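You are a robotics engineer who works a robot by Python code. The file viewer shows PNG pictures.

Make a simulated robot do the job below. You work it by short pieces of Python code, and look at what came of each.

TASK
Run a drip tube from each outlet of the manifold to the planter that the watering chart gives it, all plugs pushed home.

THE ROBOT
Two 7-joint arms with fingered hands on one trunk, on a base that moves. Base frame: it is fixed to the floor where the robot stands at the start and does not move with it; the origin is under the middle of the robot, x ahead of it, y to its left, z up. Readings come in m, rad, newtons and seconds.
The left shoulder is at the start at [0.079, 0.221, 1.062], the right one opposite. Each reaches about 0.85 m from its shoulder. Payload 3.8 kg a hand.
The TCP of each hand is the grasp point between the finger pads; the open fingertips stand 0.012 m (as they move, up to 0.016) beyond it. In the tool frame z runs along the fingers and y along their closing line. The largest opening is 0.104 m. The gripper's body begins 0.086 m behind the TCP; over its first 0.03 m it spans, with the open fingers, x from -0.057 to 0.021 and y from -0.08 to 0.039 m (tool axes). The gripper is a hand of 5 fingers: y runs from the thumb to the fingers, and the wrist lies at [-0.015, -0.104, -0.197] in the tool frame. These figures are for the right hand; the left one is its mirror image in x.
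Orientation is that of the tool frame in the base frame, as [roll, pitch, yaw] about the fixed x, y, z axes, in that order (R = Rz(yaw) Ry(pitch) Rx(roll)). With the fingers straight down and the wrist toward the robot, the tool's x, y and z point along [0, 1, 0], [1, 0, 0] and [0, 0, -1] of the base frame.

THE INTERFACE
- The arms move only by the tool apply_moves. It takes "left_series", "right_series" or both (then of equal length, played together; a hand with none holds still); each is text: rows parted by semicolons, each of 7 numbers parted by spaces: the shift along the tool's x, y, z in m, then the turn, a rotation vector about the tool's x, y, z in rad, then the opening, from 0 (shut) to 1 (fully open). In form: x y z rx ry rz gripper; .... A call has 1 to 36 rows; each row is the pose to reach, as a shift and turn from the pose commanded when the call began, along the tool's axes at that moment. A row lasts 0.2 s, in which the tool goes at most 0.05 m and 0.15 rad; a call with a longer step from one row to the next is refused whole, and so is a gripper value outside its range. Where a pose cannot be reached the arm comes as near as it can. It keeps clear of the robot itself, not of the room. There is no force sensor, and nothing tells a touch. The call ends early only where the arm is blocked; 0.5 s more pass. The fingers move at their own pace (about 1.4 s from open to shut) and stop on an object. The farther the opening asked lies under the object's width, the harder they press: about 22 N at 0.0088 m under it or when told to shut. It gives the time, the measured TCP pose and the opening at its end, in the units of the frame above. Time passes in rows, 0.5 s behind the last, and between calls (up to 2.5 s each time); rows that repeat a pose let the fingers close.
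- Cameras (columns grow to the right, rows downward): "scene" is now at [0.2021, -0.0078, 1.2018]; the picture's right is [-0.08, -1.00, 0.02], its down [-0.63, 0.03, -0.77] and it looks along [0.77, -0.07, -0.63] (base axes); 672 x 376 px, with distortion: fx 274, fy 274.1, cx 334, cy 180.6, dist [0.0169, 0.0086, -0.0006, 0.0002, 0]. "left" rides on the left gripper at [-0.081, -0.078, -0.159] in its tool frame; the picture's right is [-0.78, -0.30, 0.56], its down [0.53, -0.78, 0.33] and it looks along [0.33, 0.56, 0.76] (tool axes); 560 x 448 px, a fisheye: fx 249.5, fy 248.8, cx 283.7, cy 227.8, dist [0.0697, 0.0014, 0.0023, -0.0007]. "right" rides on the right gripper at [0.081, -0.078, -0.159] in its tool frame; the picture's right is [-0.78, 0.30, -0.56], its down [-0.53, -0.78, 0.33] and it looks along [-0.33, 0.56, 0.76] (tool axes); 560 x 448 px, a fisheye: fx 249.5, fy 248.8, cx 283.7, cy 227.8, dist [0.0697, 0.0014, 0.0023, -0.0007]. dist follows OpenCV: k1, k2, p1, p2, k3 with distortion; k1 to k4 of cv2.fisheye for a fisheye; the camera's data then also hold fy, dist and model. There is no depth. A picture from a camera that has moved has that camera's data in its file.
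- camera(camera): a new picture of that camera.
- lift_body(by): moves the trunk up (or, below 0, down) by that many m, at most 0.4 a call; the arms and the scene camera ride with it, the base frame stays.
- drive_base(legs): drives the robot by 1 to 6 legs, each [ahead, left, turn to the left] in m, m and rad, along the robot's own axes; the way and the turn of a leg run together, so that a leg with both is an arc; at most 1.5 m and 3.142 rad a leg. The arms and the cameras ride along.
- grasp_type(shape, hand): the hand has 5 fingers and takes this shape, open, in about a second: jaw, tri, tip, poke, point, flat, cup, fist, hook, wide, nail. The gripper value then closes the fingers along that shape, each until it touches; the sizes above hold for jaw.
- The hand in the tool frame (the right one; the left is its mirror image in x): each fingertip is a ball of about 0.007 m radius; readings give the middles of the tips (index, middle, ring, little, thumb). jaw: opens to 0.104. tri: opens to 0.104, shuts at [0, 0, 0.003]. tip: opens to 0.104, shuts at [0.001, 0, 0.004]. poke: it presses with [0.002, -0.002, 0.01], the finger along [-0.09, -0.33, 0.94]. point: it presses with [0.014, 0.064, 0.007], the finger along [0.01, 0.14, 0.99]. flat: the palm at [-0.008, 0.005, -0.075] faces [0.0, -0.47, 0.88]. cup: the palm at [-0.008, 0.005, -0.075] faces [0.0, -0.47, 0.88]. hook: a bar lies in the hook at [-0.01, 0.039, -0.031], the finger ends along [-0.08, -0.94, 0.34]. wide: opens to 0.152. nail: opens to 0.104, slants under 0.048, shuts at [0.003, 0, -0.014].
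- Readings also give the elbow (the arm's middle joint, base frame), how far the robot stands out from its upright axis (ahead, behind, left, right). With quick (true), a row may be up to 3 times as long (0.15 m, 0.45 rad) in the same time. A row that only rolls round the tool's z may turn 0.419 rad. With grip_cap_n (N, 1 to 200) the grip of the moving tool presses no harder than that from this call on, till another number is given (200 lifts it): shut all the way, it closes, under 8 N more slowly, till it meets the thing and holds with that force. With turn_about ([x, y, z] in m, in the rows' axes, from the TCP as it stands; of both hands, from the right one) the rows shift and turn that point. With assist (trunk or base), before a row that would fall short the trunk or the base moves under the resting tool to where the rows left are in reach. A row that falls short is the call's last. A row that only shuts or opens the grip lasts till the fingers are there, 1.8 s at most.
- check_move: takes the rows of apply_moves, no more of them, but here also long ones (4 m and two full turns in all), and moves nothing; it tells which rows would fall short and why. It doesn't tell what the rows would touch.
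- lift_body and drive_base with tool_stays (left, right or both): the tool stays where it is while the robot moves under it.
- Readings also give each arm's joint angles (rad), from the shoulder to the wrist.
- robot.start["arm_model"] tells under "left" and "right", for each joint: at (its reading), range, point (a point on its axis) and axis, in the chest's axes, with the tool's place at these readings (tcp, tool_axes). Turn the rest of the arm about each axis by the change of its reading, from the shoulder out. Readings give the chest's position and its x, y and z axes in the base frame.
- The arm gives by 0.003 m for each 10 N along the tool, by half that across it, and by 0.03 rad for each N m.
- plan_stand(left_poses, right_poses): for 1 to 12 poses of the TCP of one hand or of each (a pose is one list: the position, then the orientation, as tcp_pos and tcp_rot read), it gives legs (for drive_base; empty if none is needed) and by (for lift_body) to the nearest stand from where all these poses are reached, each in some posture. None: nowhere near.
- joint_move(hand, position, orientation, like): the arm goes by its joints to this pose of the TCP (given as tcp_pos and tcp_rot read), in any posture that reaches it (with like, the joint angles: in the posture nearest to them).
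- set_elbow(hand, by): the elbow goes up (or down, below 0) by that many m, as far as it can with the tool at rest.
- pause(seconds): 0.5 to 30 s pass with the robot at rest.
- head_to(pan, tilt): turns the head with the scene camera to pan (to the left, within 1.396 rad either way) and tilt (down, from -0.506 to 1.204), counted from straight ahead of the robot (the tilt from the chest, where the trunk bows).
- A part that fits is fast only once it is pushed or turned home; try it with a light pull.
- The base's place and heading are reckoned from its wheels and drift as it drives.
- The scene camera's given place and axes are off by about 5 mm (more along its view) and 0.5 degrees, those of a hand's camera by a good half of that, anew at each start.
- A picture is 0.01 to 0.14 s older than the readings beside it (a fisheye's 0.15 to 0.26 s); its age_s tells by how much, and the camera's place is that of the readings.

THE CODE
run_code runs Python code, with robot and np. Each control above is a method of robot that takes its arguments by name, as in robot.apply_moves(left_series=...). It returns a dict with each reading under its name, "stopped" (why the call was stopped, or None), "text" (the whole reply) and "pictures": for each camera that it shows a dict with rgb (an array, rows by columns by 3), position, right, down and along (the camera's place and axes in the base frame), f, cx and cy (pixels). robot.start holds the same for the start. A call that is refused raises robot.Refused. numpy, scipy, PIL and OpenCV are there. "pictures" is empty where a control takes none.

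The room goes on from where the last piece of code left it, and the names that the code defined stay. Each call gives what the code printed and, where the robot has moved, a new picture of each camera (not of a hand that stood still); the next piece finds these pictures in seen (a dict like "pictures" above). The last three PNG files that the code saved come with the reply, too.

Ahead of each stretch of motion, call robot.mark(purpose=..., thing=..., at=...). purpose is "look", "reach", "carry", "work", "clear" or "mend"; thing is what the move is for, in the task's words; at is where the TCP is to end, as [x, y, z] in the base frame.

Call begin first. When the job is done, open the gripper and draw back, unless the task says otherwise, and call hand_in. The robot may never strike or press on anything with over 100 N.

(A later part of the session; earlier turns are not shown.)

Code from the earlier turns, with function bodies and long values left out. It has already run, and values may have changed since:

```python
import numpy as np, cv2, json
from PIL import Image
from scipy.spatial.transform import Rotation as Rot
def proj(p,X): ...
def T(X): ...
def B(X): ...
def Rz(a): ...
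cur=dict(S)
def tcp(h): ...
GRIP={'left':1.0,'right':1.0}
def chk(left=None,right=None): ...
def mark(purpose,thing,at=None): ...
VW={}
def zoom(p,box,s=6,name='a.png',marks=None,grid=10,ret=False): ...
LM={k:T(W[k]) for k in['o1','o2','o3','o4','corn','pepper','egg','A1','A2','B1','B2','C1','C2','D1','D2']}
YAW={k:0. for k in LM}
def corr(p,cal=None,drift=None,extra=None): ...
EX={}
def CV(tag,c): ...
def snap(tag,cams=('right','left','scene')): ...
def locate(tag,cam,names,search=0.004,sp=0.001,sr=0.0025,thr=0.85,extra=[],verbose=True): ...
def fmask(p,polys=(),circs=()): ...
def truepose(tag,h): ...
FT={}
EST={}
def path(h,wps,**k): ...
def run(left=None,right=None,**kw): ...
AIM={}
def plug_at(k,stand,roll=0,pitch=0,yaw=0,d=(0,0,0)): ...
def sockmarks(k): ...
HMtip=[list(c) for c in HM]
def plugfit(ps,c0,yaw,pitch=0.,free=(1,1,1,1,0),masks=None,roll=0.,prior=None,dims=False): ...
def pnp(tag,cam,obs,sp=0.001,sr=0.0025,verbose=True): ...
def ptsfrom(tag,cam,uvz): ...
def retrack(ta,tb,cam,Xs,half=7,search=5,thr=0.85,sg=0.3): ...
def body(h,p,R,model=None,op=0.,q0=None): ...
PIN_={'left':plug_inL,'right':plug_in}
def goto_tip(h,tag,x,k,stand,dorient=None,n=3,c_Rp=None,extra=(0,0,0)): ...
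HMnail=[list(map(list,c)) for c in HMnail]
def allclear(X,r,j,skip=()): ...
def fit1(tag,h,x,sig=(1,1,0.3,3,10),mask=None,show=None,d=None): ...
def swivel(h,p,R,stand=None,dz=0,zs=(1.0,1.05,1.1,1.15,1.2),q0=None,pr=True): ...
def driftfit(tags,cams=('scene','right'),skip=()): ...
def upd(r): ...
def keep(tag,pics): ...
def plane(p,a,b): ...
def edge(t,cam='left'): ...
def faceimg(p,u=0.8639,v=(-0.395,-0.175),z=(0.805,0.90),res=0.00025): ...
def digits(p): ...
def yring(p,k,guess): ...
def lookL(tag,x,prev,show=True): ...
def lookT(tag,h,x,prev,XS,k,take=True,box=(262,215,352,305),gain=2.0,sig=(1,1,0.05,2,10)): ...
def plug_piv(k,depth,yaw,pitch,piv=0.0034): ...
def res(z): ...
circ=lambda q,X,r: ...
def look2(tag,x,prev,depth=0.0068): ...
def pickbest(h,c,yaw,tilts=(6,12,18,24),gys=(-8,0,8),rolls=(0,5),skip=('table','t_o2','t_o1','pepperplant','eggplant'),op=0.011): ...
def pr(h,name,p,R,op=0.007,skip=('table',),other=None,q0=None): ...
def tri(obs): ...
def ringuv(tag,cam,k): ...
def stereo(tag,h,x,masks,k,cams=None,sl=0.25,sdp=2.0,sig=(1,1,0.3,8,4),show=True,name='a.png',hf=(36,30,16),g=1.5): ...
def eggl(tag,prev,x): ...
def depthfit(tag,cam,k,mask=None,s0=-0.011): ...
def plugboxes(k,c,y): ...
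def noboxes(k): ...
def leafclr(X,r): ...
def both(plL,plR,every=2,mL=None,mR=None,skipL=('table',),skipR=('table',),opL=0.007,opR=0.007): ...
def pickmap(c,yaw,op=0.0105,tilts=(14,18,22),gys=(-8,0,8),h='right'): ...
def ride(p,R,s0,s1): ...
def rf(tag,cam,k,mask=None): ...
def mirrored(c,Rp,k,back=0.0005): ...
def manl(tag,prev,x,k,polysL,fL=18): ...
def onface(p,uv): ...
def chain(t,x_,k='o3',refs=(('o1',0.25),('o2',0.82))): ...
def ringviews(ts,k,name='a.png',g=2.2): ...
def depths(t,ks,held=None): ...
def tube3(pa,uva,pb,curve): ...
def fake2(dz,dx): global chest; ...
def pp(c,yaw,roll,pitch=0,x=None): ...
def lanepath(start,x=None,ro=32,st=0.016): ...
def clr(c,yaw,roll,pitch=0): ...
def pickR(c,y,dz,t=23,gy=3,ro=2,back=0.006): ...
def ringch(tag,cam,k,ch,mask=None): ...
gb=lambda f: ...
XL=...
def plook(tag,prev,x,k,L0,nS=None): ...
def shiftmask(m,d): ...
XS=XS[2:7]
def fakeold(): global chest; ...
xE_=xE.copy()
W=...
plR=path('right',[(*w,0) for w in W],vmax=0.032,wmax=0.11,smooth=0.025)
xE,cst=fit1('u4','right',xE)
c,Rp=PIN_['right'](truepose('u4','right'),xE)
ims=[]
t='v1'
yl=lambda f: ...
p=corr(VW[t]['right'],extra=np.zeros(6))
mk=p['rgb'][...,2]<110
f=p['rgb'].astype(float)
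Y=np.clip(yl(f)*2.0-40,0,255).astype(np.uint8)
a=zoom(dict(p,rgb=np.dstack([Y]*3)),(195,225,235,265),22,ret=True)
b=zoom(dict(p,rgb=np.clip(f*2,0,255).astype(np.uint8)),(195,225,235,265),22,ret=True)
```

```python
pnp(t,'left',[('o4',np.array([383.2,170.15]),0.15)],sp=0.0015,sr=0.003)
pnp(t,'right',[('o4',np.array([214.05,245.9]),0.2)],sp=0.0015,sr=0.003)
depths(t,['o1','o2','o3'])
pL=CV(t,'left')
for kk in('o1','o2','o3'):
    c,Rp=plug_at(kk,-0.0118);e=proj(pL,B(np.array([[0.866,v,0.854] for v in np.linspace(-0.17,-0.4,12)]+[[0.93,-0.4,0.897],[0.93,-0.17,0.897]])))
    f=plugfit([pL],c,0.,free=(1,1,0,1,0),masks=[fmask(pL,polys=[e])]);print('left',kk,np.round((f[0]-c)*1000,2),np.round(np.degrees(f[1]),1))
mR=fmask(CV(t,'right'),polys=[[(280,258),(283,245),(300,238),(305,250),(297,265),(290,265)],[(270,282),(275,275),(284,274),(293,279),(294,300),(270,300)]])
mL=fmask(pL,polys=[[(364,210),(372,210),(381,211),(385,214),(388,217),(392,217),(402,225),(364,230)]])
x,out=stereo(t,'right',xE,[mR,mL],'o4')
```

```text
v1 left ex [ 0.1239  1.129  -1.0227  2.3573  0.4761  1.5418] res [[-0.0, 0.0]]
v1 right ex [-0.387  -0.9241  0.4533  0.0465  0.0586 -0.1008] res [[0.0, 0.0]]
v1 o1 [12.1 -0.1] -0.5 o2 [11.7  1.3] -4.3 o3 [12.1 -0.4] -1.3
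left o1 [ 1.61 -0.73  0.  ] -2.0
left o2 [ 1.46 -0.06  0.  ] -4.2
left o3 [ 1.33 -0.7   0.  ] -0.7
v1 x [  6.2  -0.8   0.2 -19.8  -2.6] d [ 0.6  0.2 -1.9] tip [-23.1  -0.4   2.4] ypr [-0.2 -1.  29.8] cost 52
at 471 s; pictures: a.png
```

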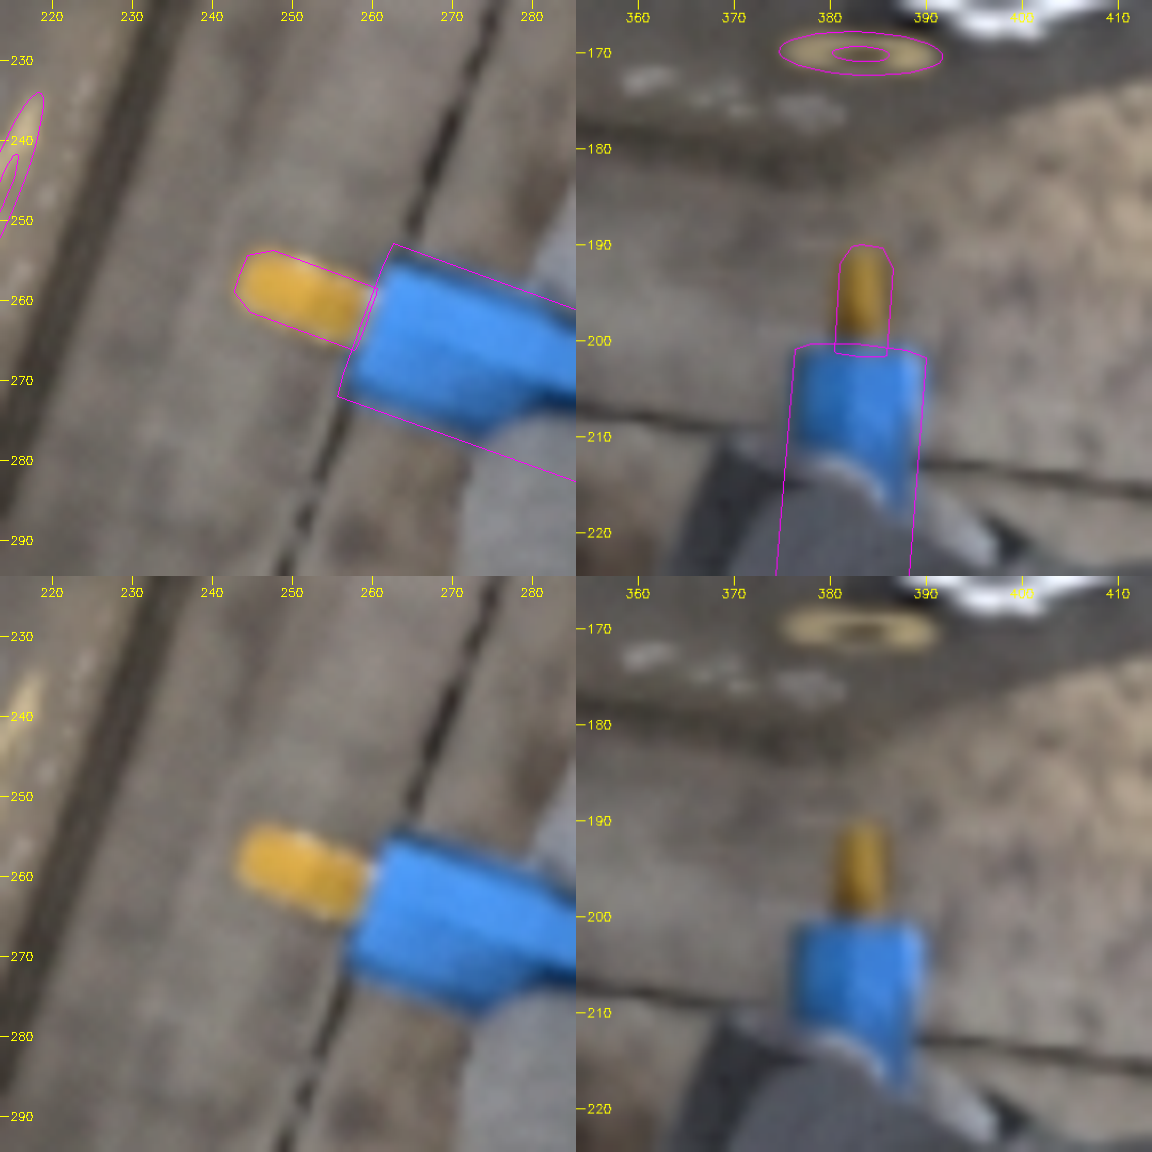

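```python
pR=CV(t,'right');pL=CV(t,'left')
print([np.round(a,4) for a in XS],[np.round(a,4) for a in XL])
XS=[onface(pR,(205,246)),onface(pR,(182,318))]+ptsfrom(t,'right',[((219,194),0.897),((113,156),0.897),((103,320),0.91),((148,415),0.897)])
XL=[onface(pL,(398,165)),onface(pL,(356,154)),onface(pL,(304,145)),onface(pL,(249,136))]+ptsfrom(t,'left',[((432,165),0.897),((222,46),0.897),((348,88),0.91)])
L0='v1';xF=x.copy()
pl=goto_tip('right',t,x,'o4',0.003,n=4,c_Rp=out)
print([np.round(q[0],4) for q in pl])
mark('carry','drip tube plug to outlet 4',pl[-1][0]);run(right=pl)
x=manl('v2','v1',xF,'o4',None)
```

```text
[array([ 0.6471, -0.3499,  0.925 ]), array([ 0.543 , -0.3042,  0.916 ]), array([ 0.6042, -0.3278,  0.916 ]), array([ 0.5208, -0.2853,  0.925 ]), array([ 0.549 , -0.2841,  0.935 ])] [array([ 0.5151, -0.346 ,  0.925 ]), array([ 0.5125, -0.217 ,  0.925 ]), array([ 0.5143, -0.2246,  0.803 ]), array([ 0.5177, -0.3477,  0.82  ]), array([ 0.5497, -0.2816,  0.935 ]), array([ 0.6263, -0.5277,  0.862 ])]
[array([ 0.8131, -0.3543,  0.8438]), array([ 0.8206, -0.3541,  0.8424]), array([ 0.8281, -0.354 ,  0.8419]), array([ 0.8307, -0.354 ,  0.8419])]
right t=472.3 p=[ 0.8303 -0.3543  0.8422] gap=0.0079 q=[0.595, 0.01, -0.145, 1.288, -0.152, -1.614, 2.093] err=[-0.3785 -0.2486  0.3086] rerr=[-0.0024  0.0011  0.0015]
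  tips [0.0038, 0.0102, -0.0144] [0.0018, -0.0131, -0.0149]
lost [ 0.8642 -0.3922  0.897 ] 0.72
lost [ 0.8651 -0.2354  0.897 ] 0.77
v2 right ex [ 0.3107 -1.0383 -3.6823 -4.3879 -2.8432  3.478 ] res [[-0.1, 0.0], [-1.0, -0.9], [-0.1, -0.2], [1.9, 0.7]]
v2 left ex [-0.2103  1.497  -0.9137  0.7415  0.9427  1.4623] res [[0.2, -0.1], [0.0, 0.0], [-0.3, -0.0], [-0.1, -0.0], [-0.0, -0.1], [0.1, 0.0], [-0.0, 0.1]]
x [  6.3  -1.3   0.1 -18.2  -2.4] own tip [-2.9 -1.2 -0.7] [-0.9 -2.5 29.5]
at 473 s; pictures: scene, right, b.png
```

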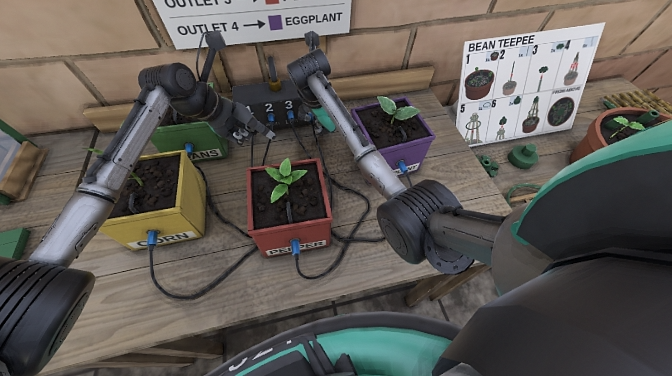

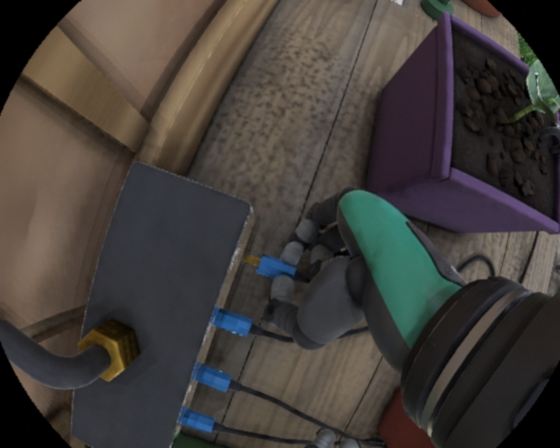

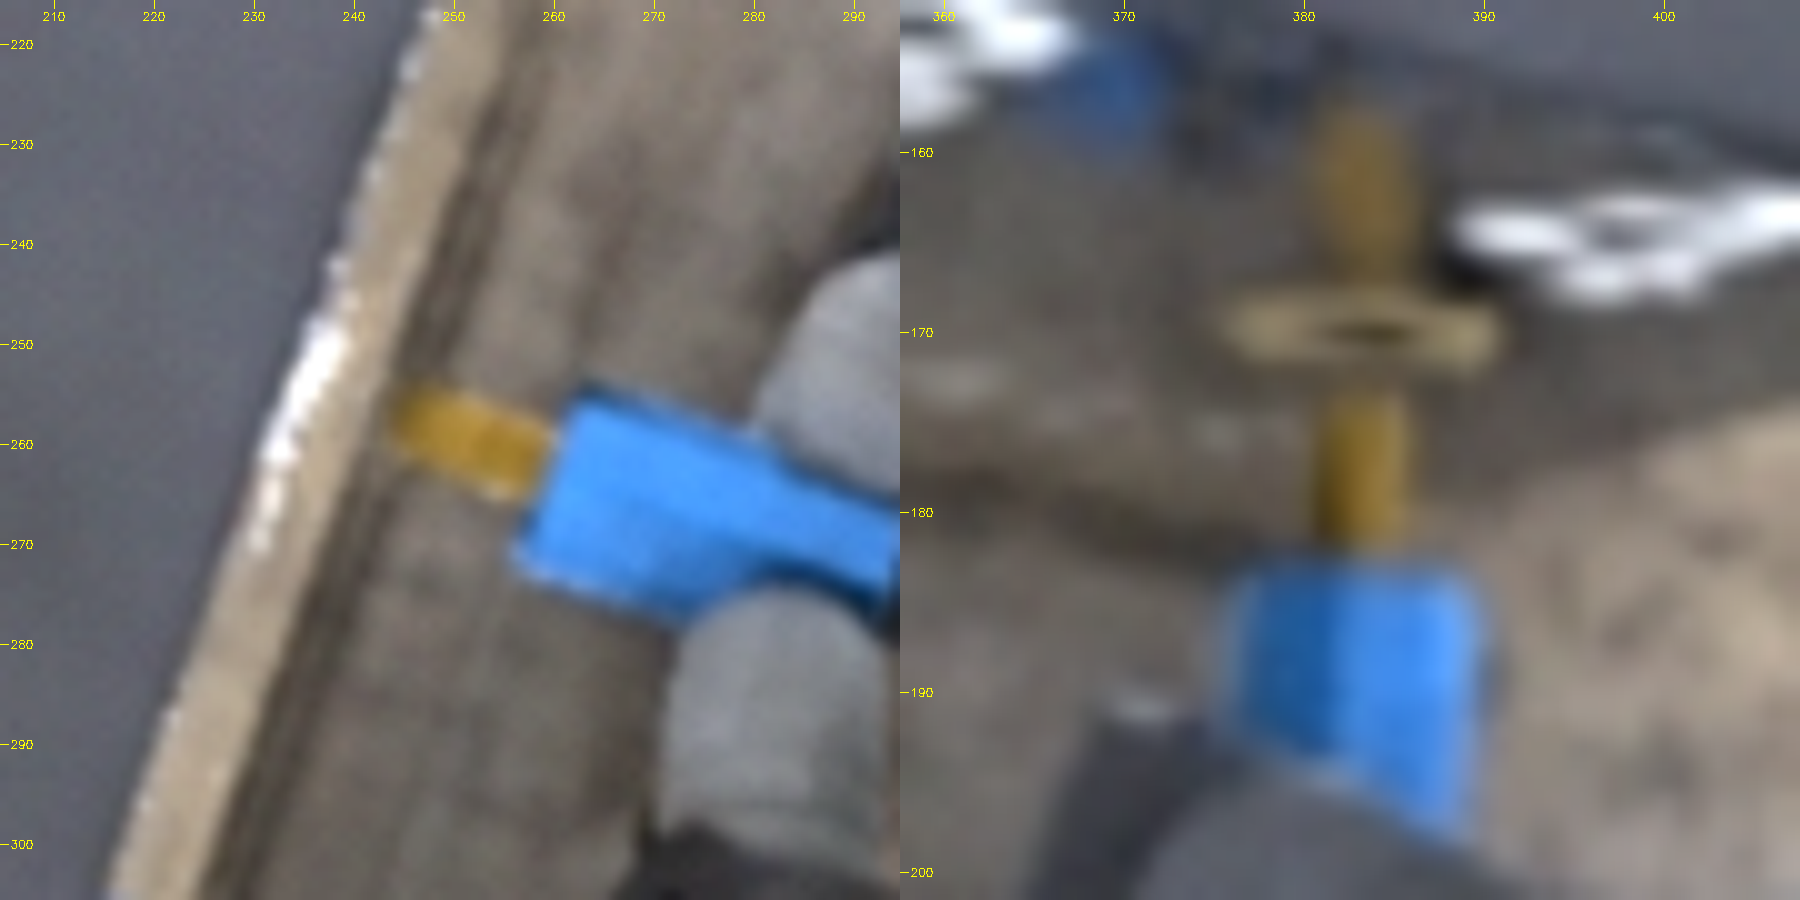

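```python
def seatedfit(t,ks=('o1','o2','o3')):
    p=CV(t,'right');e=proj(p,B(np.array([[0.860,v,0.897] for v in np.linspace(-0.17,-0.4,12)]+[[0.93,-0.4,0.897],[0.93,-0.17,0.897]])));mk=fmask(p,polys=[e]);o={}
    for kk in ks:
        c,Rp=plug_at(kk,-0.0118);f=plugfit([p],c,0.,free=(1,1,0,1,0),masks=[mk]);o[kk]=f[0]
    return o
REF=seatedfit('v1');print(REF)
def locR(t,ref='v1',extra=[]):
    EX[(t,'right')]=EX[(ref,'right')].copy()
    for it in range(2):
        o=seatedfit(t);p=CV(t,'right')
        obs=[(REF[k],proj(p,B(o[k])),0.2) for k in o]+retrack(ref,t,'right',[XS[3]],half=6,thr=0.8,sg=0.6)
        pnp(t,'right',obs+extra,sp=0.0015,sr=0.003)
locR('v2')
t='v2'
uL=ringuv(t,'left','o4')
pL=CV(t,'left');print(proj(pL,B(LM['o4'])))
pR=CV(t,'right');eR=proj(pR,B(np.array([[0.8625,v,0.81] for v in np.linspace(-0.17,-0.4,12)]+[[0.93,-0.4,0.897],[0.93,-0.17,0.897]])))
mR2=mR
mL2=fmask(pL,polys=[[(364,190),(372,190),(381,193),(385,195),(388,198),(392,198),(402,206),(364,212)],[(365,150),(400,150),(400,172.6),(365,172.6)]])
x,out=stereo(t,'right',xF,[mR2,mL2],'o4')
```

```text
{'o1': array([ 0.8512, -0.2098,  0.854 ]), 'o2': array([ 0.8508, -0.2582,  0.854 ]), 'o3': array([ 0.851 , -0.3096,  0.854 ])}
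v2 right ex [ 0.0832 -1.0844 -0.981  -0.332   1.0474  0.2715] res [[0.0, 0.0], [0.1, 0.1], [-0.3, -0.1], [1.1, 0.1]]
v2 right ex [-0.0038 -1.103  -0.9345 -0.4347  1.052   0.4107] res [[0.0, 0.0], [0.1, 0.1], [-0.3, -0.1], [1.0, 0.0]]
left [383.22 170.11] [383.33 170.  ] 0.67
[383.3911 169.9006]
v2 x [  6.2  -1.1   0.1 -19.2  -2.6] d [-0.2  0.1 -0.9] tip [-3.9 -0.1  0.7] ypr [-0.4 -1.5 29.8] cost 59
at 473 s; pictures: a.png
```

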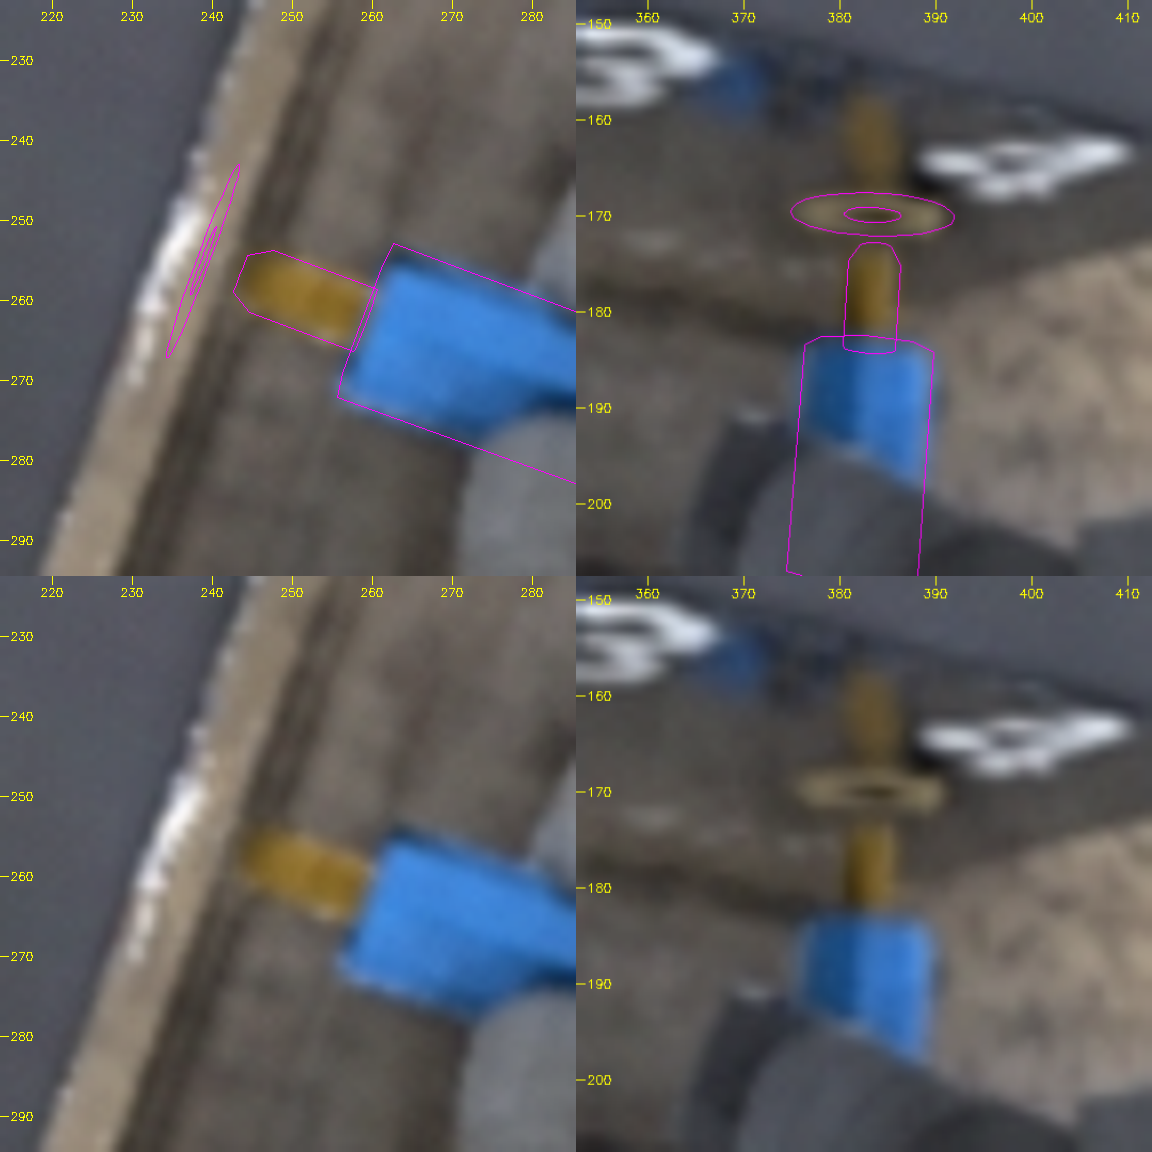

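```python
p0,R0=AIM['right'];xF=x.copy()
EST['right']=(p0,R0)
ax=Rz(YAW['o4'])[:,0];print(ax)
lat=np.array([0,0.0002,-0.0004])
pl=[(p0+ax*s+lat*min(1,s/0.002),R0,0) for s in(0.002,0.0035,0.005,0.0065,0.008,0.0095)]
mark('work','drip tube plug into outlet 4',pl[-1][0]);run(right=pl)
def meas(t,x):
    snap(t);FT[t]={a:np.array(cur[a+'_fingertips']) for a in('left','right')}
    locR(t);pnp(t,'left',retrack(L0,t,'left',XL,half=6,thr=0.8),sp=0.002,sr=0.004)
    ims=[]
    for cam,f_ in(('right',45),('left',25)):
        p=CV(t,cam);u=np.round(proj(p,B(LM['o4']-[0.008,0,0]))).astype(int)
        ims.append(zoom(dict(p,rgb=np.clip(p['rgb']*1.8,0,255).astype(np.uint8)),(u[0]-f_,u[1]-f_,u[0]+f_,u[1]+f_),900//(2*f_),ret=True))
    Image.fromarray(np.hstack(ims)).save('b.png')
    depths(t,['o1','o2','o3'])
    print('hand',np.round(truepose(t,'right')[0]*1000,1))
meas('v3',xF)
print('hand v2',np.round(truepose('v2','right')[0]*1000,1))
x,cst=fit1('v3','right',xF);c,Rp=PIN_['right'](truepose('v3','right'),x);print(np.round(x,1),np.round((c+0.025*Rp[:,0]-LM['o4'])*1000,1),np.round(np.degrees(Rot.from_matrix(Rp).as_euler('ZYX')),1))
```

```text
[1. 0. 0.]
right t=475.5 p=[ 0.8397 -0.3537  0.8415] gap=0.0080 q=[0.656, 0.131, -0.311, 1.229, 0.026, -1.595, 2.206] err=[-0.5061  0.06    0.0086] rerr=[-0.0028 -0.0009  0.0005]
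  tips [0.0038, 0.0102, -0.0144] [0.0031, -0.0132, -0.0151]
lost [ 0.94   -0.3919  0.897 ] 0.67
v3 right ex [-1.6875 -0.8398 -0.0785 -1.8369  0.6176 -0.1168] res [[-0.1, -0.2], [0.2, 0.2], [-0.0, -0.0]]
lost [ 0.94   -0.3919  0.897 ] 0.67
v3 right ex [-1.7102 -0.8637 -0.0581 -1.7593  0.6385  0.1969] res [[-0.1, -0.1], [0.2, 0.2], [-0.1, -0.0]]
v3 left ex [ 0.0914  1.1287 -0.9202  1.4777  1.8765  2.8922] res [[-0.3, 0.3], [0.1, -0.1], [0.4, -0.0], [0.0, -0.1], [0.1, -0.0], [-0.2, 0.1], [-0.1, -0.1]]
v3 o1 [11.9  0. ] -0.8 o2 [11.8  1.2] -2.8 o3 [12.1 -0.3] 0.7
hand [ 839.7 -353.8  840.6]
hand v2 [ 830.5 -354.   841.1]
[  5.9  -1.4   0.2 -19.7  -1.5] [ 5.1 -0.   0.7] [-1.2 -0.6 29.7]
at 476 s; pictures: scene, right, b.png
```

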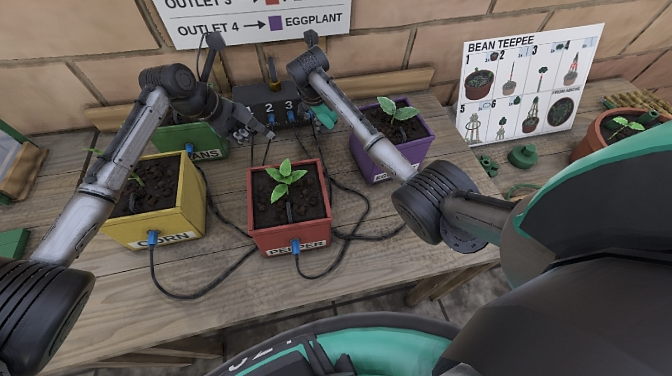

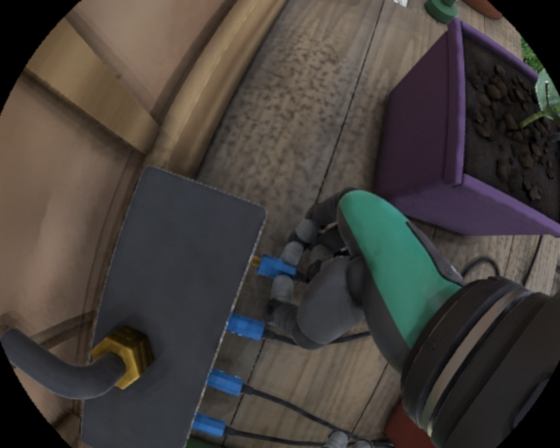

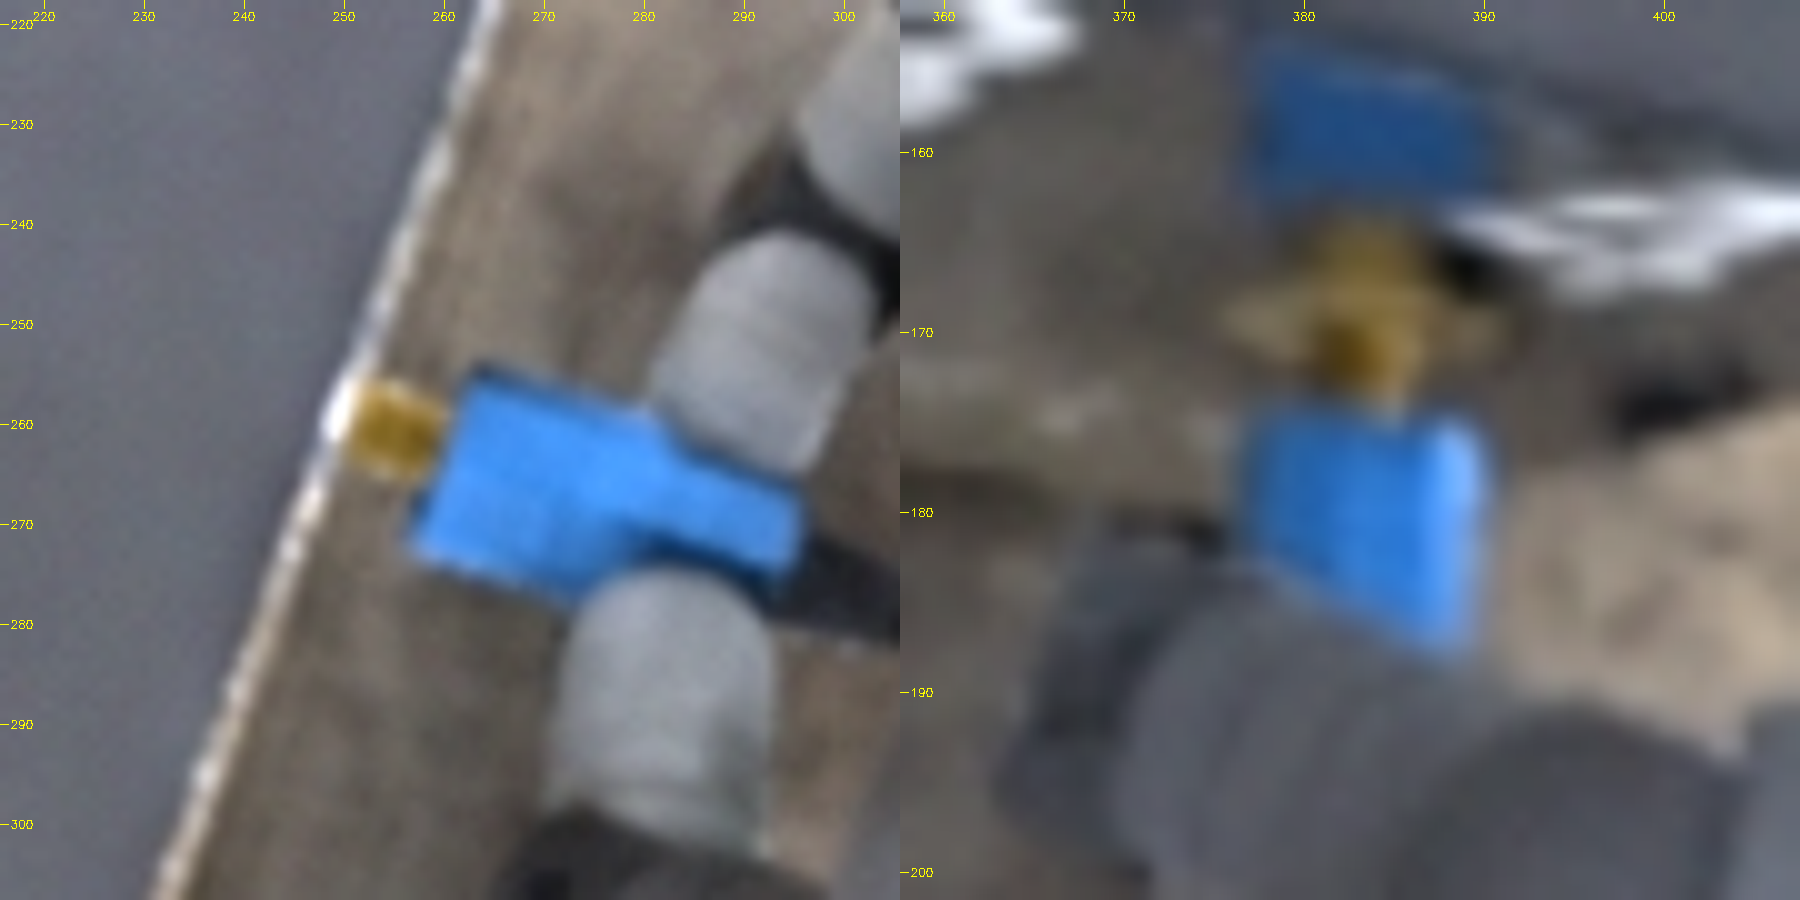

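```python
p0,R0=AIM['right']
pl=[(p0+ax*s,R0,0) for s in(0.0005,0.0015,0.003,0.0045,0.006,0.0075,0.009,0.0105,0.012)]
mark('work','drip tube plug into outlet 4',pl[-1][0]);run(right=pl,grip_cap_n=30)
meas('v4',xF)
depths('v4',['o1','o2','o3','o4'],'o4')
```

```text
right t=479.2 p=[ 0.848  -0.3539  0.8426] gap=0.0079 q=[0.737, 0.23, -0.476, 1.168, 0.197, -1.56, 2.3] err=[-4.1707 -0.0435  1.1086] rerr=[ 0.0009 -0.0017 -0.0024]
  tips [0.0038, 0.0087, -0.0138] [0.0021, -0.0126, -0.0149]
lost [ 0.94   -0.3919  0.897 ] 0.6
v4 right ex [-0.6937 -0.7744  0.4851 -0.236  -0.722  -0.6087] res [[0.0, -0.1], [-0.1, 0.1], [0.1, -0.0]]
lost [ 0.94   -0.3919  0.897 ] 0.6
v4 right ex [-0.6863 -0.7861  0.5013 -0.2019 -0.7169 -0.5551] res [[0.1, -0.1], [-0.1, 0.1], [0.1, -0.0]]
v4 left ex [ 0.725  -0.0296 -1.1875  1.7995  0.5926 -0.7239] res [[-0.0, 0.1], [-0.0, 0.1], [-0.1, -0.0], [0.0, 0.0], [0.1, -0.2], [0.1, -0.1], [-0.1, 0.1]]
v4 o1 [12.  0.] -0.8 o2 [11.6  1.2] -2.7 o3 [12.2 -0.3] 0.3
hand [ 848.  -354.7  840.2]
v4 o1 [12.  0.] -0.8 o2 [11.6  1.2] -2.7 o3 [12.2 -0.3] 0.3 o4 [12.2 -0.7] -1.8
at 480 s; pictures: scene, right, b.png
```

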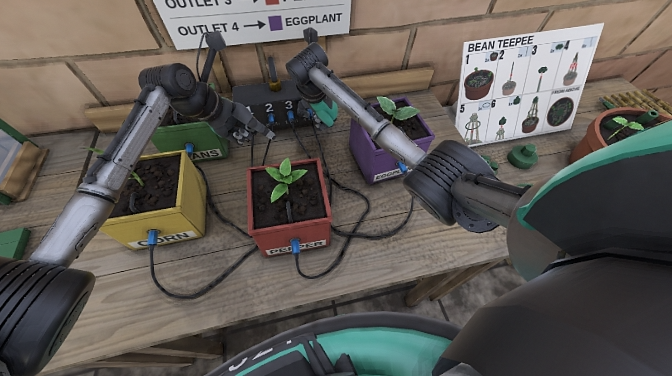

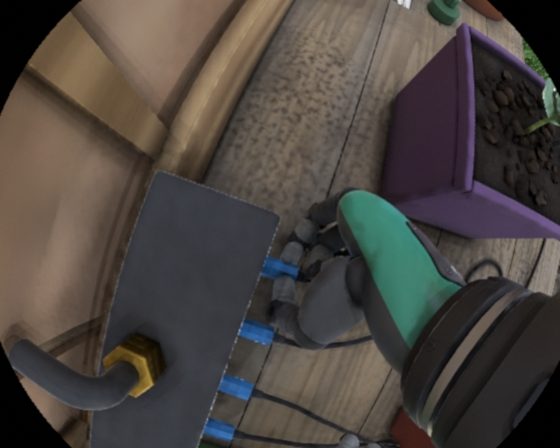

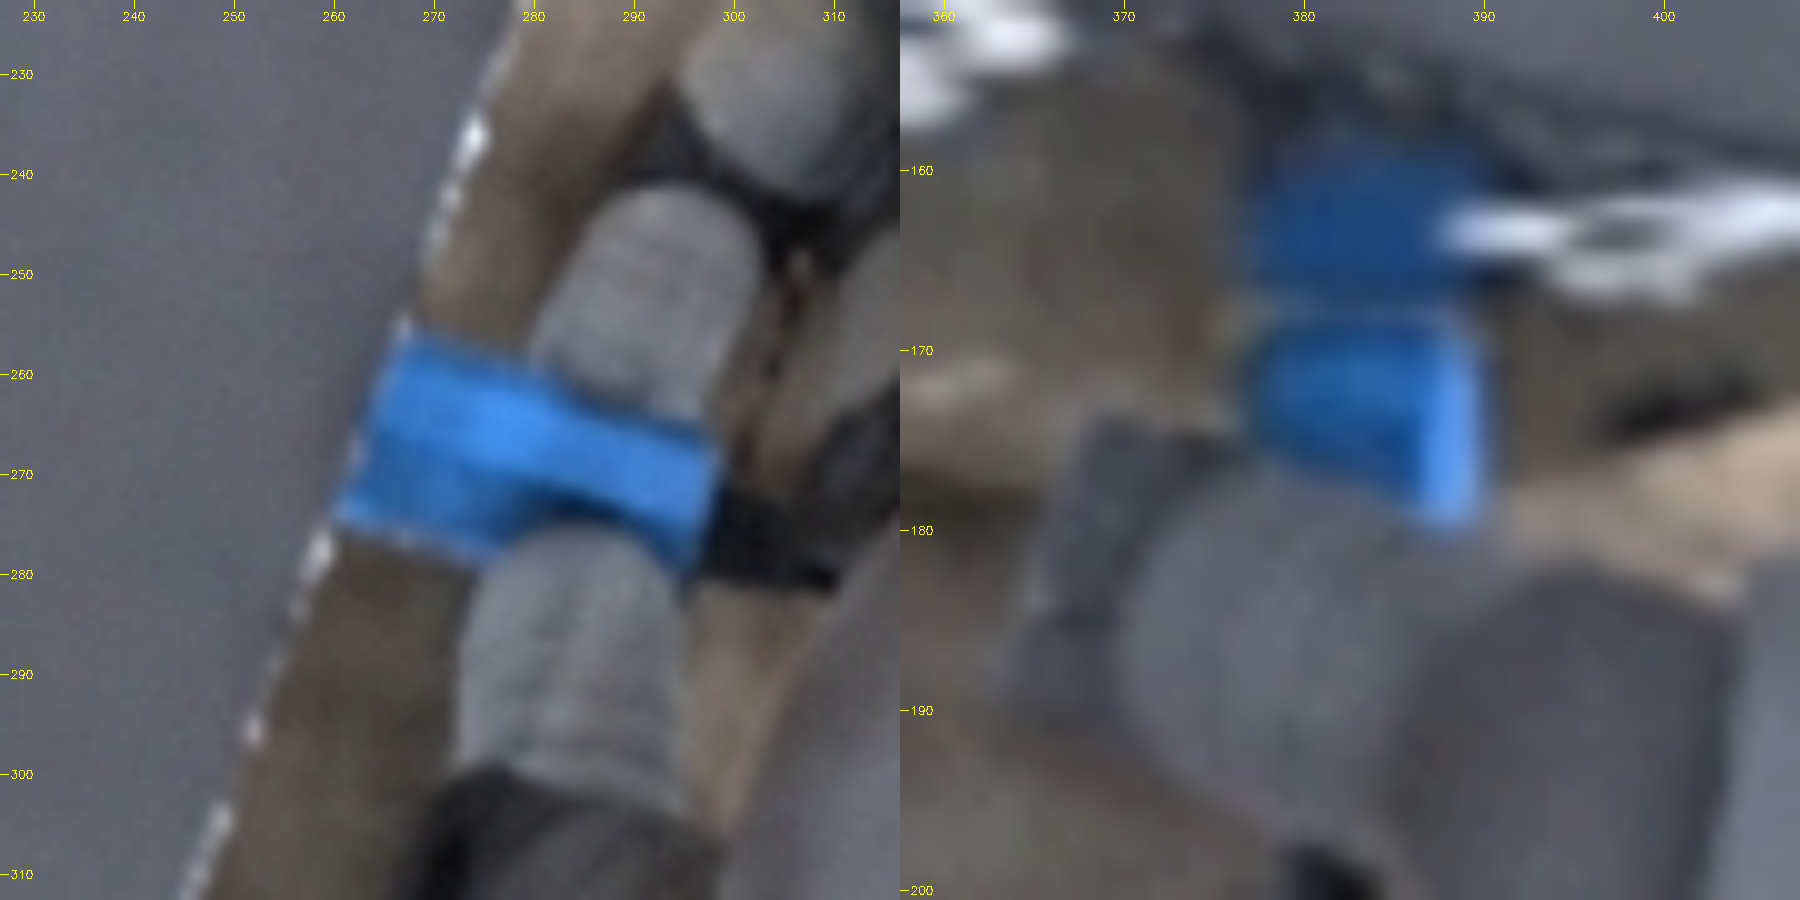

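```python
p0,R0=AIM['right']
pl=[(p0-ax*s,R0,0) for s in(0.002,0.004,0.005,0.006,0.008,0.010,0.012)]
mark('work','light pull on the plug in outlet 4',pl[-1][0]);run(right=pl,grip_cap_n=4)
meas('v5',xF)
depths('v5',['o1','o2','o3','o4'],'o4')
```

```text
right t=482.6 p=[ 0.8428 -0.3555  0.8431] gap=0.0080 q=[0.712, 0.239, -0.471, 1.216, 0.194, -1.58, 2.307] err=[ 2.6192 -1.6728  1.6086] rerr=[-0.0002 -0.0025 -0.0017]
  tips [0.0046, 0.0095, -0.0131] [0.0051, -0.0156, -0.014]
lost [ 0.94   -0.3919  0.897 ] 0.75
v5 right ex [-0.8254  0.3203 -0.1794 -0.6633 -0.4896 -1.212 ] res [[-0.0, -0.1], [0.0, -0.0], [0.0, 0.1]]
lost [ 0.94   -0.3919  0.897 ] 0.75
v5 right ex [-0.8885  0.3145 -0.1814 -0.6789 -0.4675 -1.2929] res [[-0.0, -0.1], [0.0, -0.0], [0.0, 0.1]]
v5 left ex [ 0.6237  2.2488 -1.37    1.9867  0.3036  0.5234] res [[-0.1, 0.1], [0.1, -0.0], [0.1, 0.0], [0.1, -0.1], [0.0, 0.0], [-0.1, 0.0], [-0.1, -0.0]]
v5 o1 [12.  0.] 0.2 o2 [11.7  1.3] -2.6 o3 [12.2 -0.4] 0.3
hand [ 843.2 -354.8  841.2]
v5 o1 [12.  0.] 0.2 o2 [11.7  1.3] -2.6 o3 [12.2 -0.4] 0.3 o4 [12.5 -0.2] 1.7
at 484 s; pictures: scene, right, b.png
```

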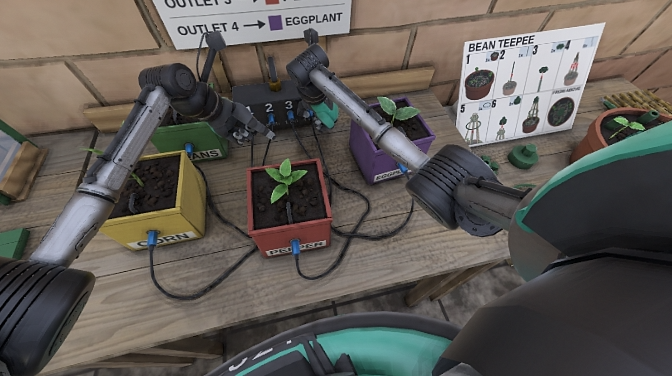

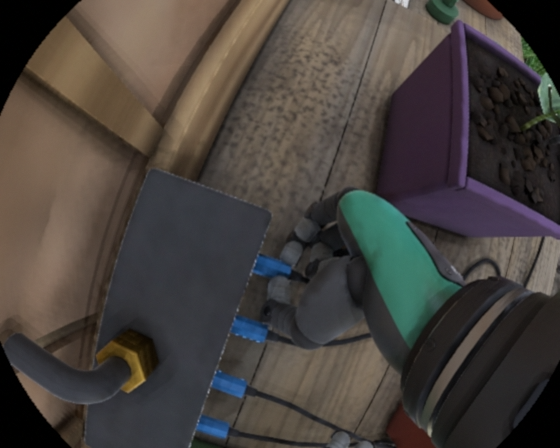

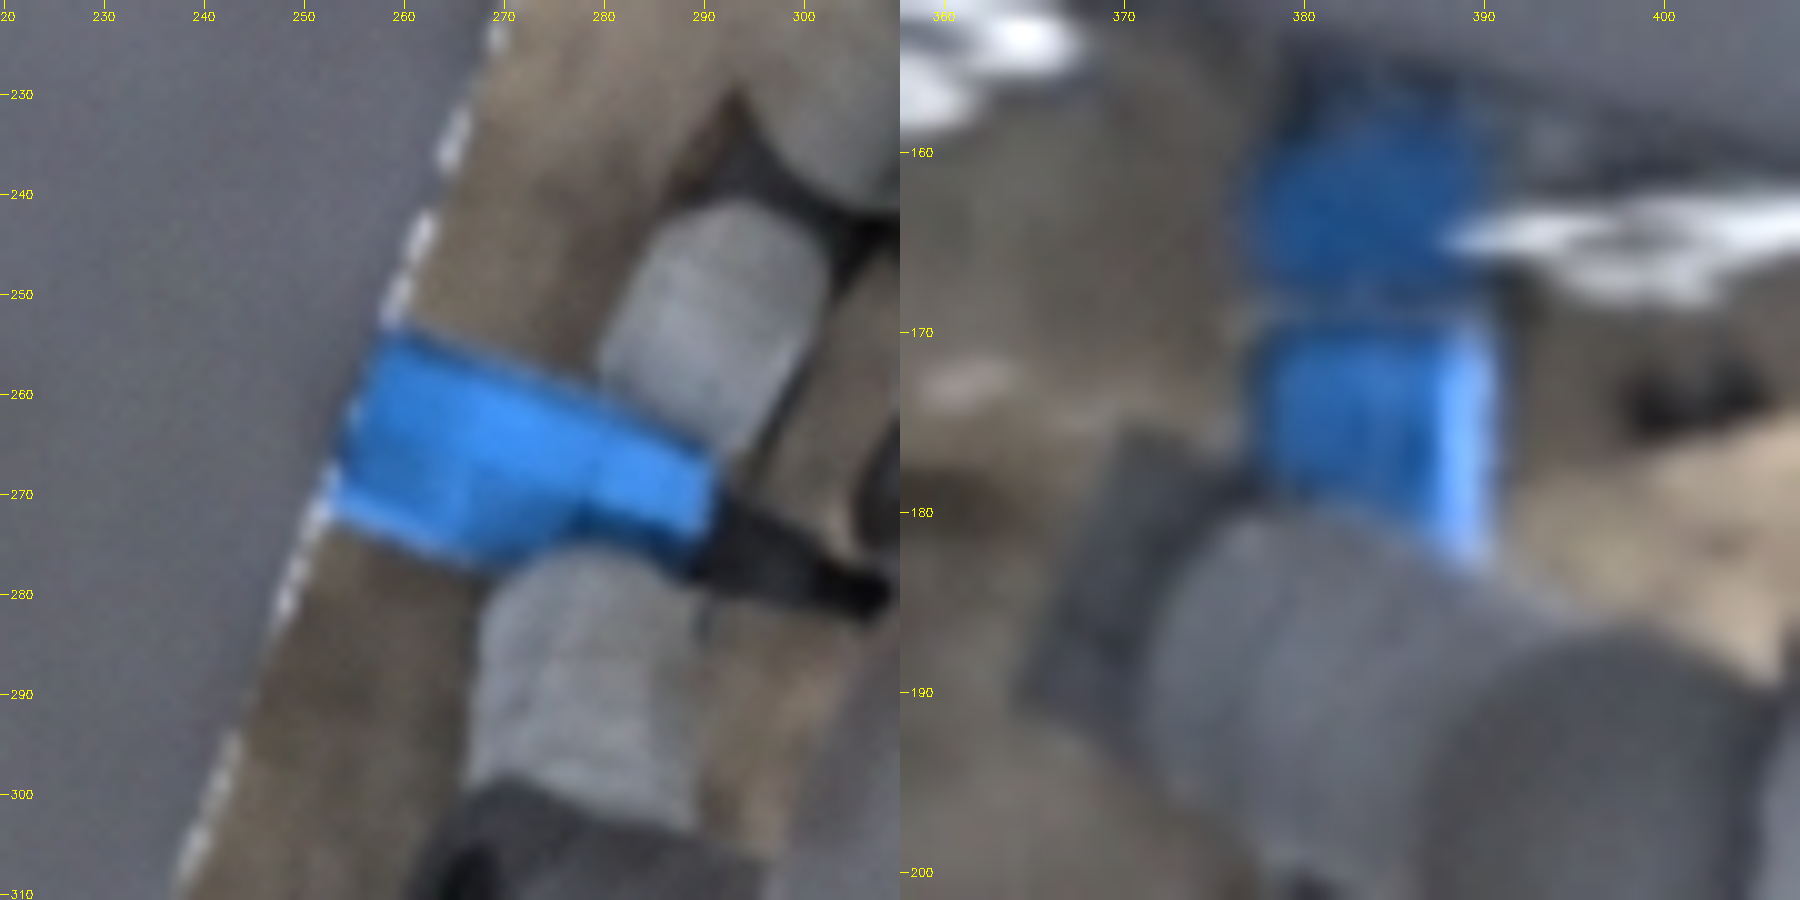

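```python
for h in('left','right'):
    p,R=tcp(h);print(h,p,np.round(R,2),'elbow',T(cur[h+'_elbow']))
print(T(cur['chest position']))
```

```text
left [ 0.7567 -0.2517  0.8969] [[-0.6   0.75 -0.27]
 [ 0.63  0.24 -0.73]
 [-0.49 -0.61 -0.62]] elbow [ 0.4147 -0.0034  1.0562]
right [ 0.8428 -0.3555  0.8431] [[ 0.93 -0.04  0.36]
 [-0.21 -0.87  0.45]
 [ 0.29 -0.5  -0.82]] elbow [ 0.4713 -0.5039  1.0261]
[ 0.1917 -0.2729  1.2391]
at 484 s; pictures: none, as the robot has not moved
```

```python
pr,Rr=tcp('right');Rr=AIM['right'][1];pl_,Rl=tcp('left')
GRIP['right']=0.2
plR=[(pr,Rr,0.2)]*3+path('right',[(pr-0.05*Rr[:,2],Rr,0.2),(pr-0.05*Rr[:,2]+[-0.03,-0.015,0.075],Rr,1.0)],start=(pr,Rr),n=9,smooth=0.012)
GRIP['right']=0.0
plL=[(pl_,Rl,0.06)]*3+path('left',[(pl_+[-0.005,0.012,0.04],Rl,0.2),(pl_+[-0.02,0.05,0.085],Rl,1.0)],start=(pl_,Rl),n=9,smooth=0.012)
both(plL[:8],plR[:8],1,mL=HMtip,opL=0.012,opR=0.012)
both(plL[8:],plR[8:],1,mL=HMtip,opL=0.05,opR=0.05)
print([round(q[2],2) for q in plR])
chk(plL,plR)
```

```text
0 L [ 0.757 -0.252  0.897] e0.000 (0.0161, 't_o2', 'index') 0.131 | R [ 0.843 -0.355  0.843] e0.000 [ 0.7  0.2 -0.5  1.2  0.2 -1.6  2.3] (0.0118, 'p_o3', 'thumb') 0.099 gap 0.085
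1 L [ 0.757 -0.252  0.897] e0.000 (0.0161, 't_o2', 'index') 0.131 | R [ 0.843 -0.355  0.843] e0.000 [ 0.7  0.2 -0.5  1.2  0.2 -1.6  2.3] (0.0118, 'p_o3', 'thumb') 0.099 gap 0.085
2 L [ 0.757 -0.252  0.897] e0.000 (0.0161, 't_o2', 'index') 0.131 | R [ 0.843 -0.355  0.843] e0.000 [ 0.7  0.2 -0.5  1.2  0.2 -1.6  2.3] (0.0118, 'p_o3', 'thumb') 0.099 gap 0.085
3 L [ 0.756 -0.251  0.901] e0.000 (0.0197, 't_o2', 'index') 0.13 | R [ 0.841 -0.358  0.847] e0.000 [ 0.7  0.2 -0.5  1.2  0.2 -1.6  2.3] (0.0164, 'p_o3', 'thumb') 0.098 gap 0.087
4 L [ 0.755 -0.247  0.911] e0.000 (0.0209, 'beansrim', 'little') 0.127 | R [ 0.836 -0.364  0.859] e0.000 [ 0.7  0.3 -0.5  1.3  0.2 -1.6  2.3] (0.0225, 'man', 'thumb') 0.091 gap 0.092
5 L [ 0.753 -0.243  0.925] e0.000 (0.023, 'beansrim', 'ring') 0.123 | R [ 0.829 -0.372  0.874] e0.000 [ 0.7  0.3 -0.4  1.4  0.2 -1.7  2.3] (0.0119, 'eggrim', 'ring') 0.078 gap 0.101
6 L [ 0.751 -0.237  0.938] e0.000 (0.0273, 'beansrim', 'ring') 0.12 | R [ 0.823 -0.379  0.89 ] e0.000 [ 0.7  0.3 -0.4  1.5  0.2 -1.7  2.3] (0.0058, 'eggrim', 'palm') 0.066 gap 0.11
7 L [ 0.748 -0.229  0.949] e0.000 (0.0342, 'beansrim', 'ring') 0.118 | R [ 0.816 -0.383  0.907] e0.000 [ 0.7  0.3 -0.4  1.5  0.2 -1.8  2.3] (0.0106, 'eggrim', 'middle') 0.056 gap 0.119
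0 L [ 0.744 -0.22   0.96 ] e0.000 (0.0435, 'beansrim', 'ring') 0.09 | R [ 0.809 -0.386  0.924] e0.000 [ 0.7  0.4 -0.4  1.6  0.3 -1.8  2.3] (0.0147, 'eggrim', 'index') 0.045 gap 0.118
1 L [ 0.74  -0.211  0.971] e0.000 (0.0436, 'beansrim', 'index') 0.091 | R [ 0.802 -0.39   0.941] e0.000 [ 0.7  0.4 -0.4  1.6  0.3 -1.9  2.3] (0.0117, 'eggrim', 'index') 0.038 gap 0.131
2 L [ 0.738 -0.204  0.979] e0.000 (0.043, 'beansrim', 'index') 0.093 | R [ 0.797 -0.392  0.955] e0.000 [ 0.7  0.4 -0.4  1.7  0.3 -1.9  2.3] (0.0105, 'eggrim', 'index') 0.038 gap 0.138
3 L [ 0.737 -0.202  0.982] e0.000 (0.0428, 'beansrim', 'index') 0.093 | R [ 0.795 -0.393  0.959] e0.000 [ 0.7  0.4 -0.4  1.7  0.3 -2.   2.3] (0.0115, 'eggrim', 'index') 0.039 gap 0.139
[0.2, 0.2, 0.2, 0.2, 0.2, 0.2, 0.27, 0.45, 0.63, 0.81, 0.95, 1.0]
every row is in reach
left fingertips at the last pose, as now bent (base frame): [[0.769, -0.055, 0.976], [0.76, -0.014, 1.011], [0.748, -0.001, 1.01], [0.74, 0.009, 1.009], [0.755, -0.06, 0.988]]
right fingertips at the last pose, as now bent (base frame): [[0.86, -0.246, 0.966], [0.836, -0.256, 1.004], [0.817, -0.256, 1.005], [0.804, -0.258, 1.007], [0.857, -0.225, 0.979]]
at 486 s; pictures: scene
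```

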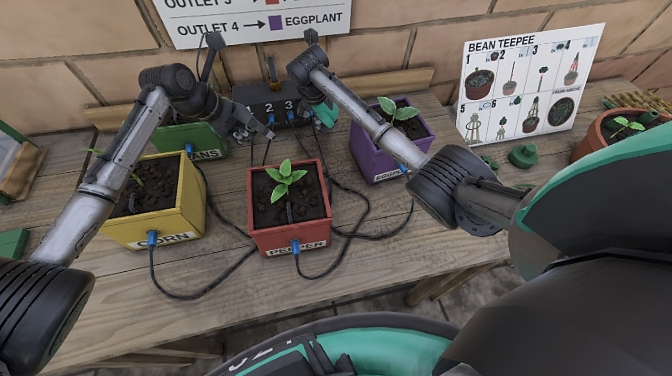

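```python
GRIP['right']=0.2
w1=pr-0.02*Rr[:,2]+[0,0.002,0.002]
plR=[(pr,Rr,0.2)]*2+path('right',[(w1,Rr,0.2),(w1+[-0.008,0.002,0.10],Rr,0.2)],start=(pr,Rr),n=7,smooth=0.008)
GRIP['right']=0.0
plL=[(pl_,Rl,0.06)]*2+path('left',[(pl_+[-0.005,0.0,0.04],Rl,0.06),(pl_+[-0.015,0.015,0.09],Rl,0.2)],start=(pl_,Rl),n=7,smooth=0.012)
both(plL,plR,1,mL=HMtip,opL=0.012,opR=0.012)
chk(plL,plR)
```

```text
0 L [ 0.757 -0.252  0.897] e0.000 (0.0161, 't_o2', 'index') 0.131 | R [ 0.843 -0.355  0.843] e0.000 [ 0.7  0.2 -0.5  1.2  0.2 -1.6  2.3] (0.0118, 'p_o3', 'thumb') 0.099 gap 0.085
1 L [ 0.757 -0.252  0.897] e0.000 (0.0161, 't_o2', 'index') 0.131 | R [ 0.843 -0.355  0.843] e0.000 [ 0.7  0.2 -0.5  1.2  0.2 -1.6  2.3] (0.0118, 'p_o3', 'thumb') 0.099 gap 0.085
2 L [ 0.756 -0.252  0.902] e0.000 (0.0209, 't_o2', 'index') 0.129 | R [ 0.841 -0.358  0.849] e0.000 [ 0.7  0.3 -0.5  1.2  0.2 -1.6  2.3] (0.0176, 'p_o3', 'thumb') 0.098 gap 0.086
3 L [ 0.754 -0.252  0.916] e0.000 (0.0244, 'beansrim', 'little') 0.125 | R [ 0.836 -0.362  0.866] e0.000 [ 0.7  0.3 -0.5  1.3  0.2 -1.7  2.3] (0.0226, 'man', 'thumb') 0.093 gap 0.087
4 L [ 0.752 -0.251  0.934] e0.000 (0.0319, 'beansrim', 'little') 0.12 | R [ 0.833 -0.362  0.889] e0.000 [ 0.7  0.3 -0.4  1.4  0.2 -1.7  2.3] (0.0231, 'eggrim', 'ring') 0.086 gap 0.088
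5 L [ 0.749 -0.247  0.952] e0.000 (0.0435, 'beansrim', 'little') 0.118 | R [ 0.832 -0.362  0.913] e0.000 [ 0.7  0.3 -0.4  1.4  0.2 -1.8  2.3] (0.0319, 'man', 'index') 0.078 gap 0.092
6 L [ 0.745 -0.242  0.969] e0.000 (0.0558, 'cornplant', 'arm') 0.117 | R [ 0.83  -0.361  0.937] e0.000 [ 0.8  0.3 -0.4  1.4  0.2 -1.8  2.3] (0.0457, 'man', 'index') 0.074 gap 0.098
7 L [ 0.743 -0.238  0.982] e0.000 (0.0628, 'cornplant', 'arm') 0.116 | R [ 0.828 -0.361  0.955] e0.000 [ 0.8  0.3 -0.4  1.5  0.2 -1.9  2.3] (0.0563, 'eggrim', 'index') 0.076 gap 0.102
8 L [ 0.742 -0.237  0.987] e0.000 (0.0653, 'cornplant', 'arm') 0.116 | R [ 0.828 -0.361  0.961] e0.000 [ 0.8  0.3 -0.4  1.5  0.2 -1.9  2.3] (0.0597, 'eggrim', 'index') 0.077 gap 0.104
every row is in reach
left fingertips at the last pose, as now bent (base frame): [[0.781, -0.088, 0.98], [0.772, -0.047, 1.016], [0.759, -0.035, 1.015], [0.752, -0.024, 1.014], [0.767, -0.094, 0.993]]
right fingertips at the last pose, as now bent (base frame): [[0.886, -0.208, 0.968], [0.861, -0.218, 1.006], [0.843, -0.218, 1.008], [0.83, -0.22, 1.01], [0.88, -0.188, 0.981]]
at 488 s; pictures: scene
```

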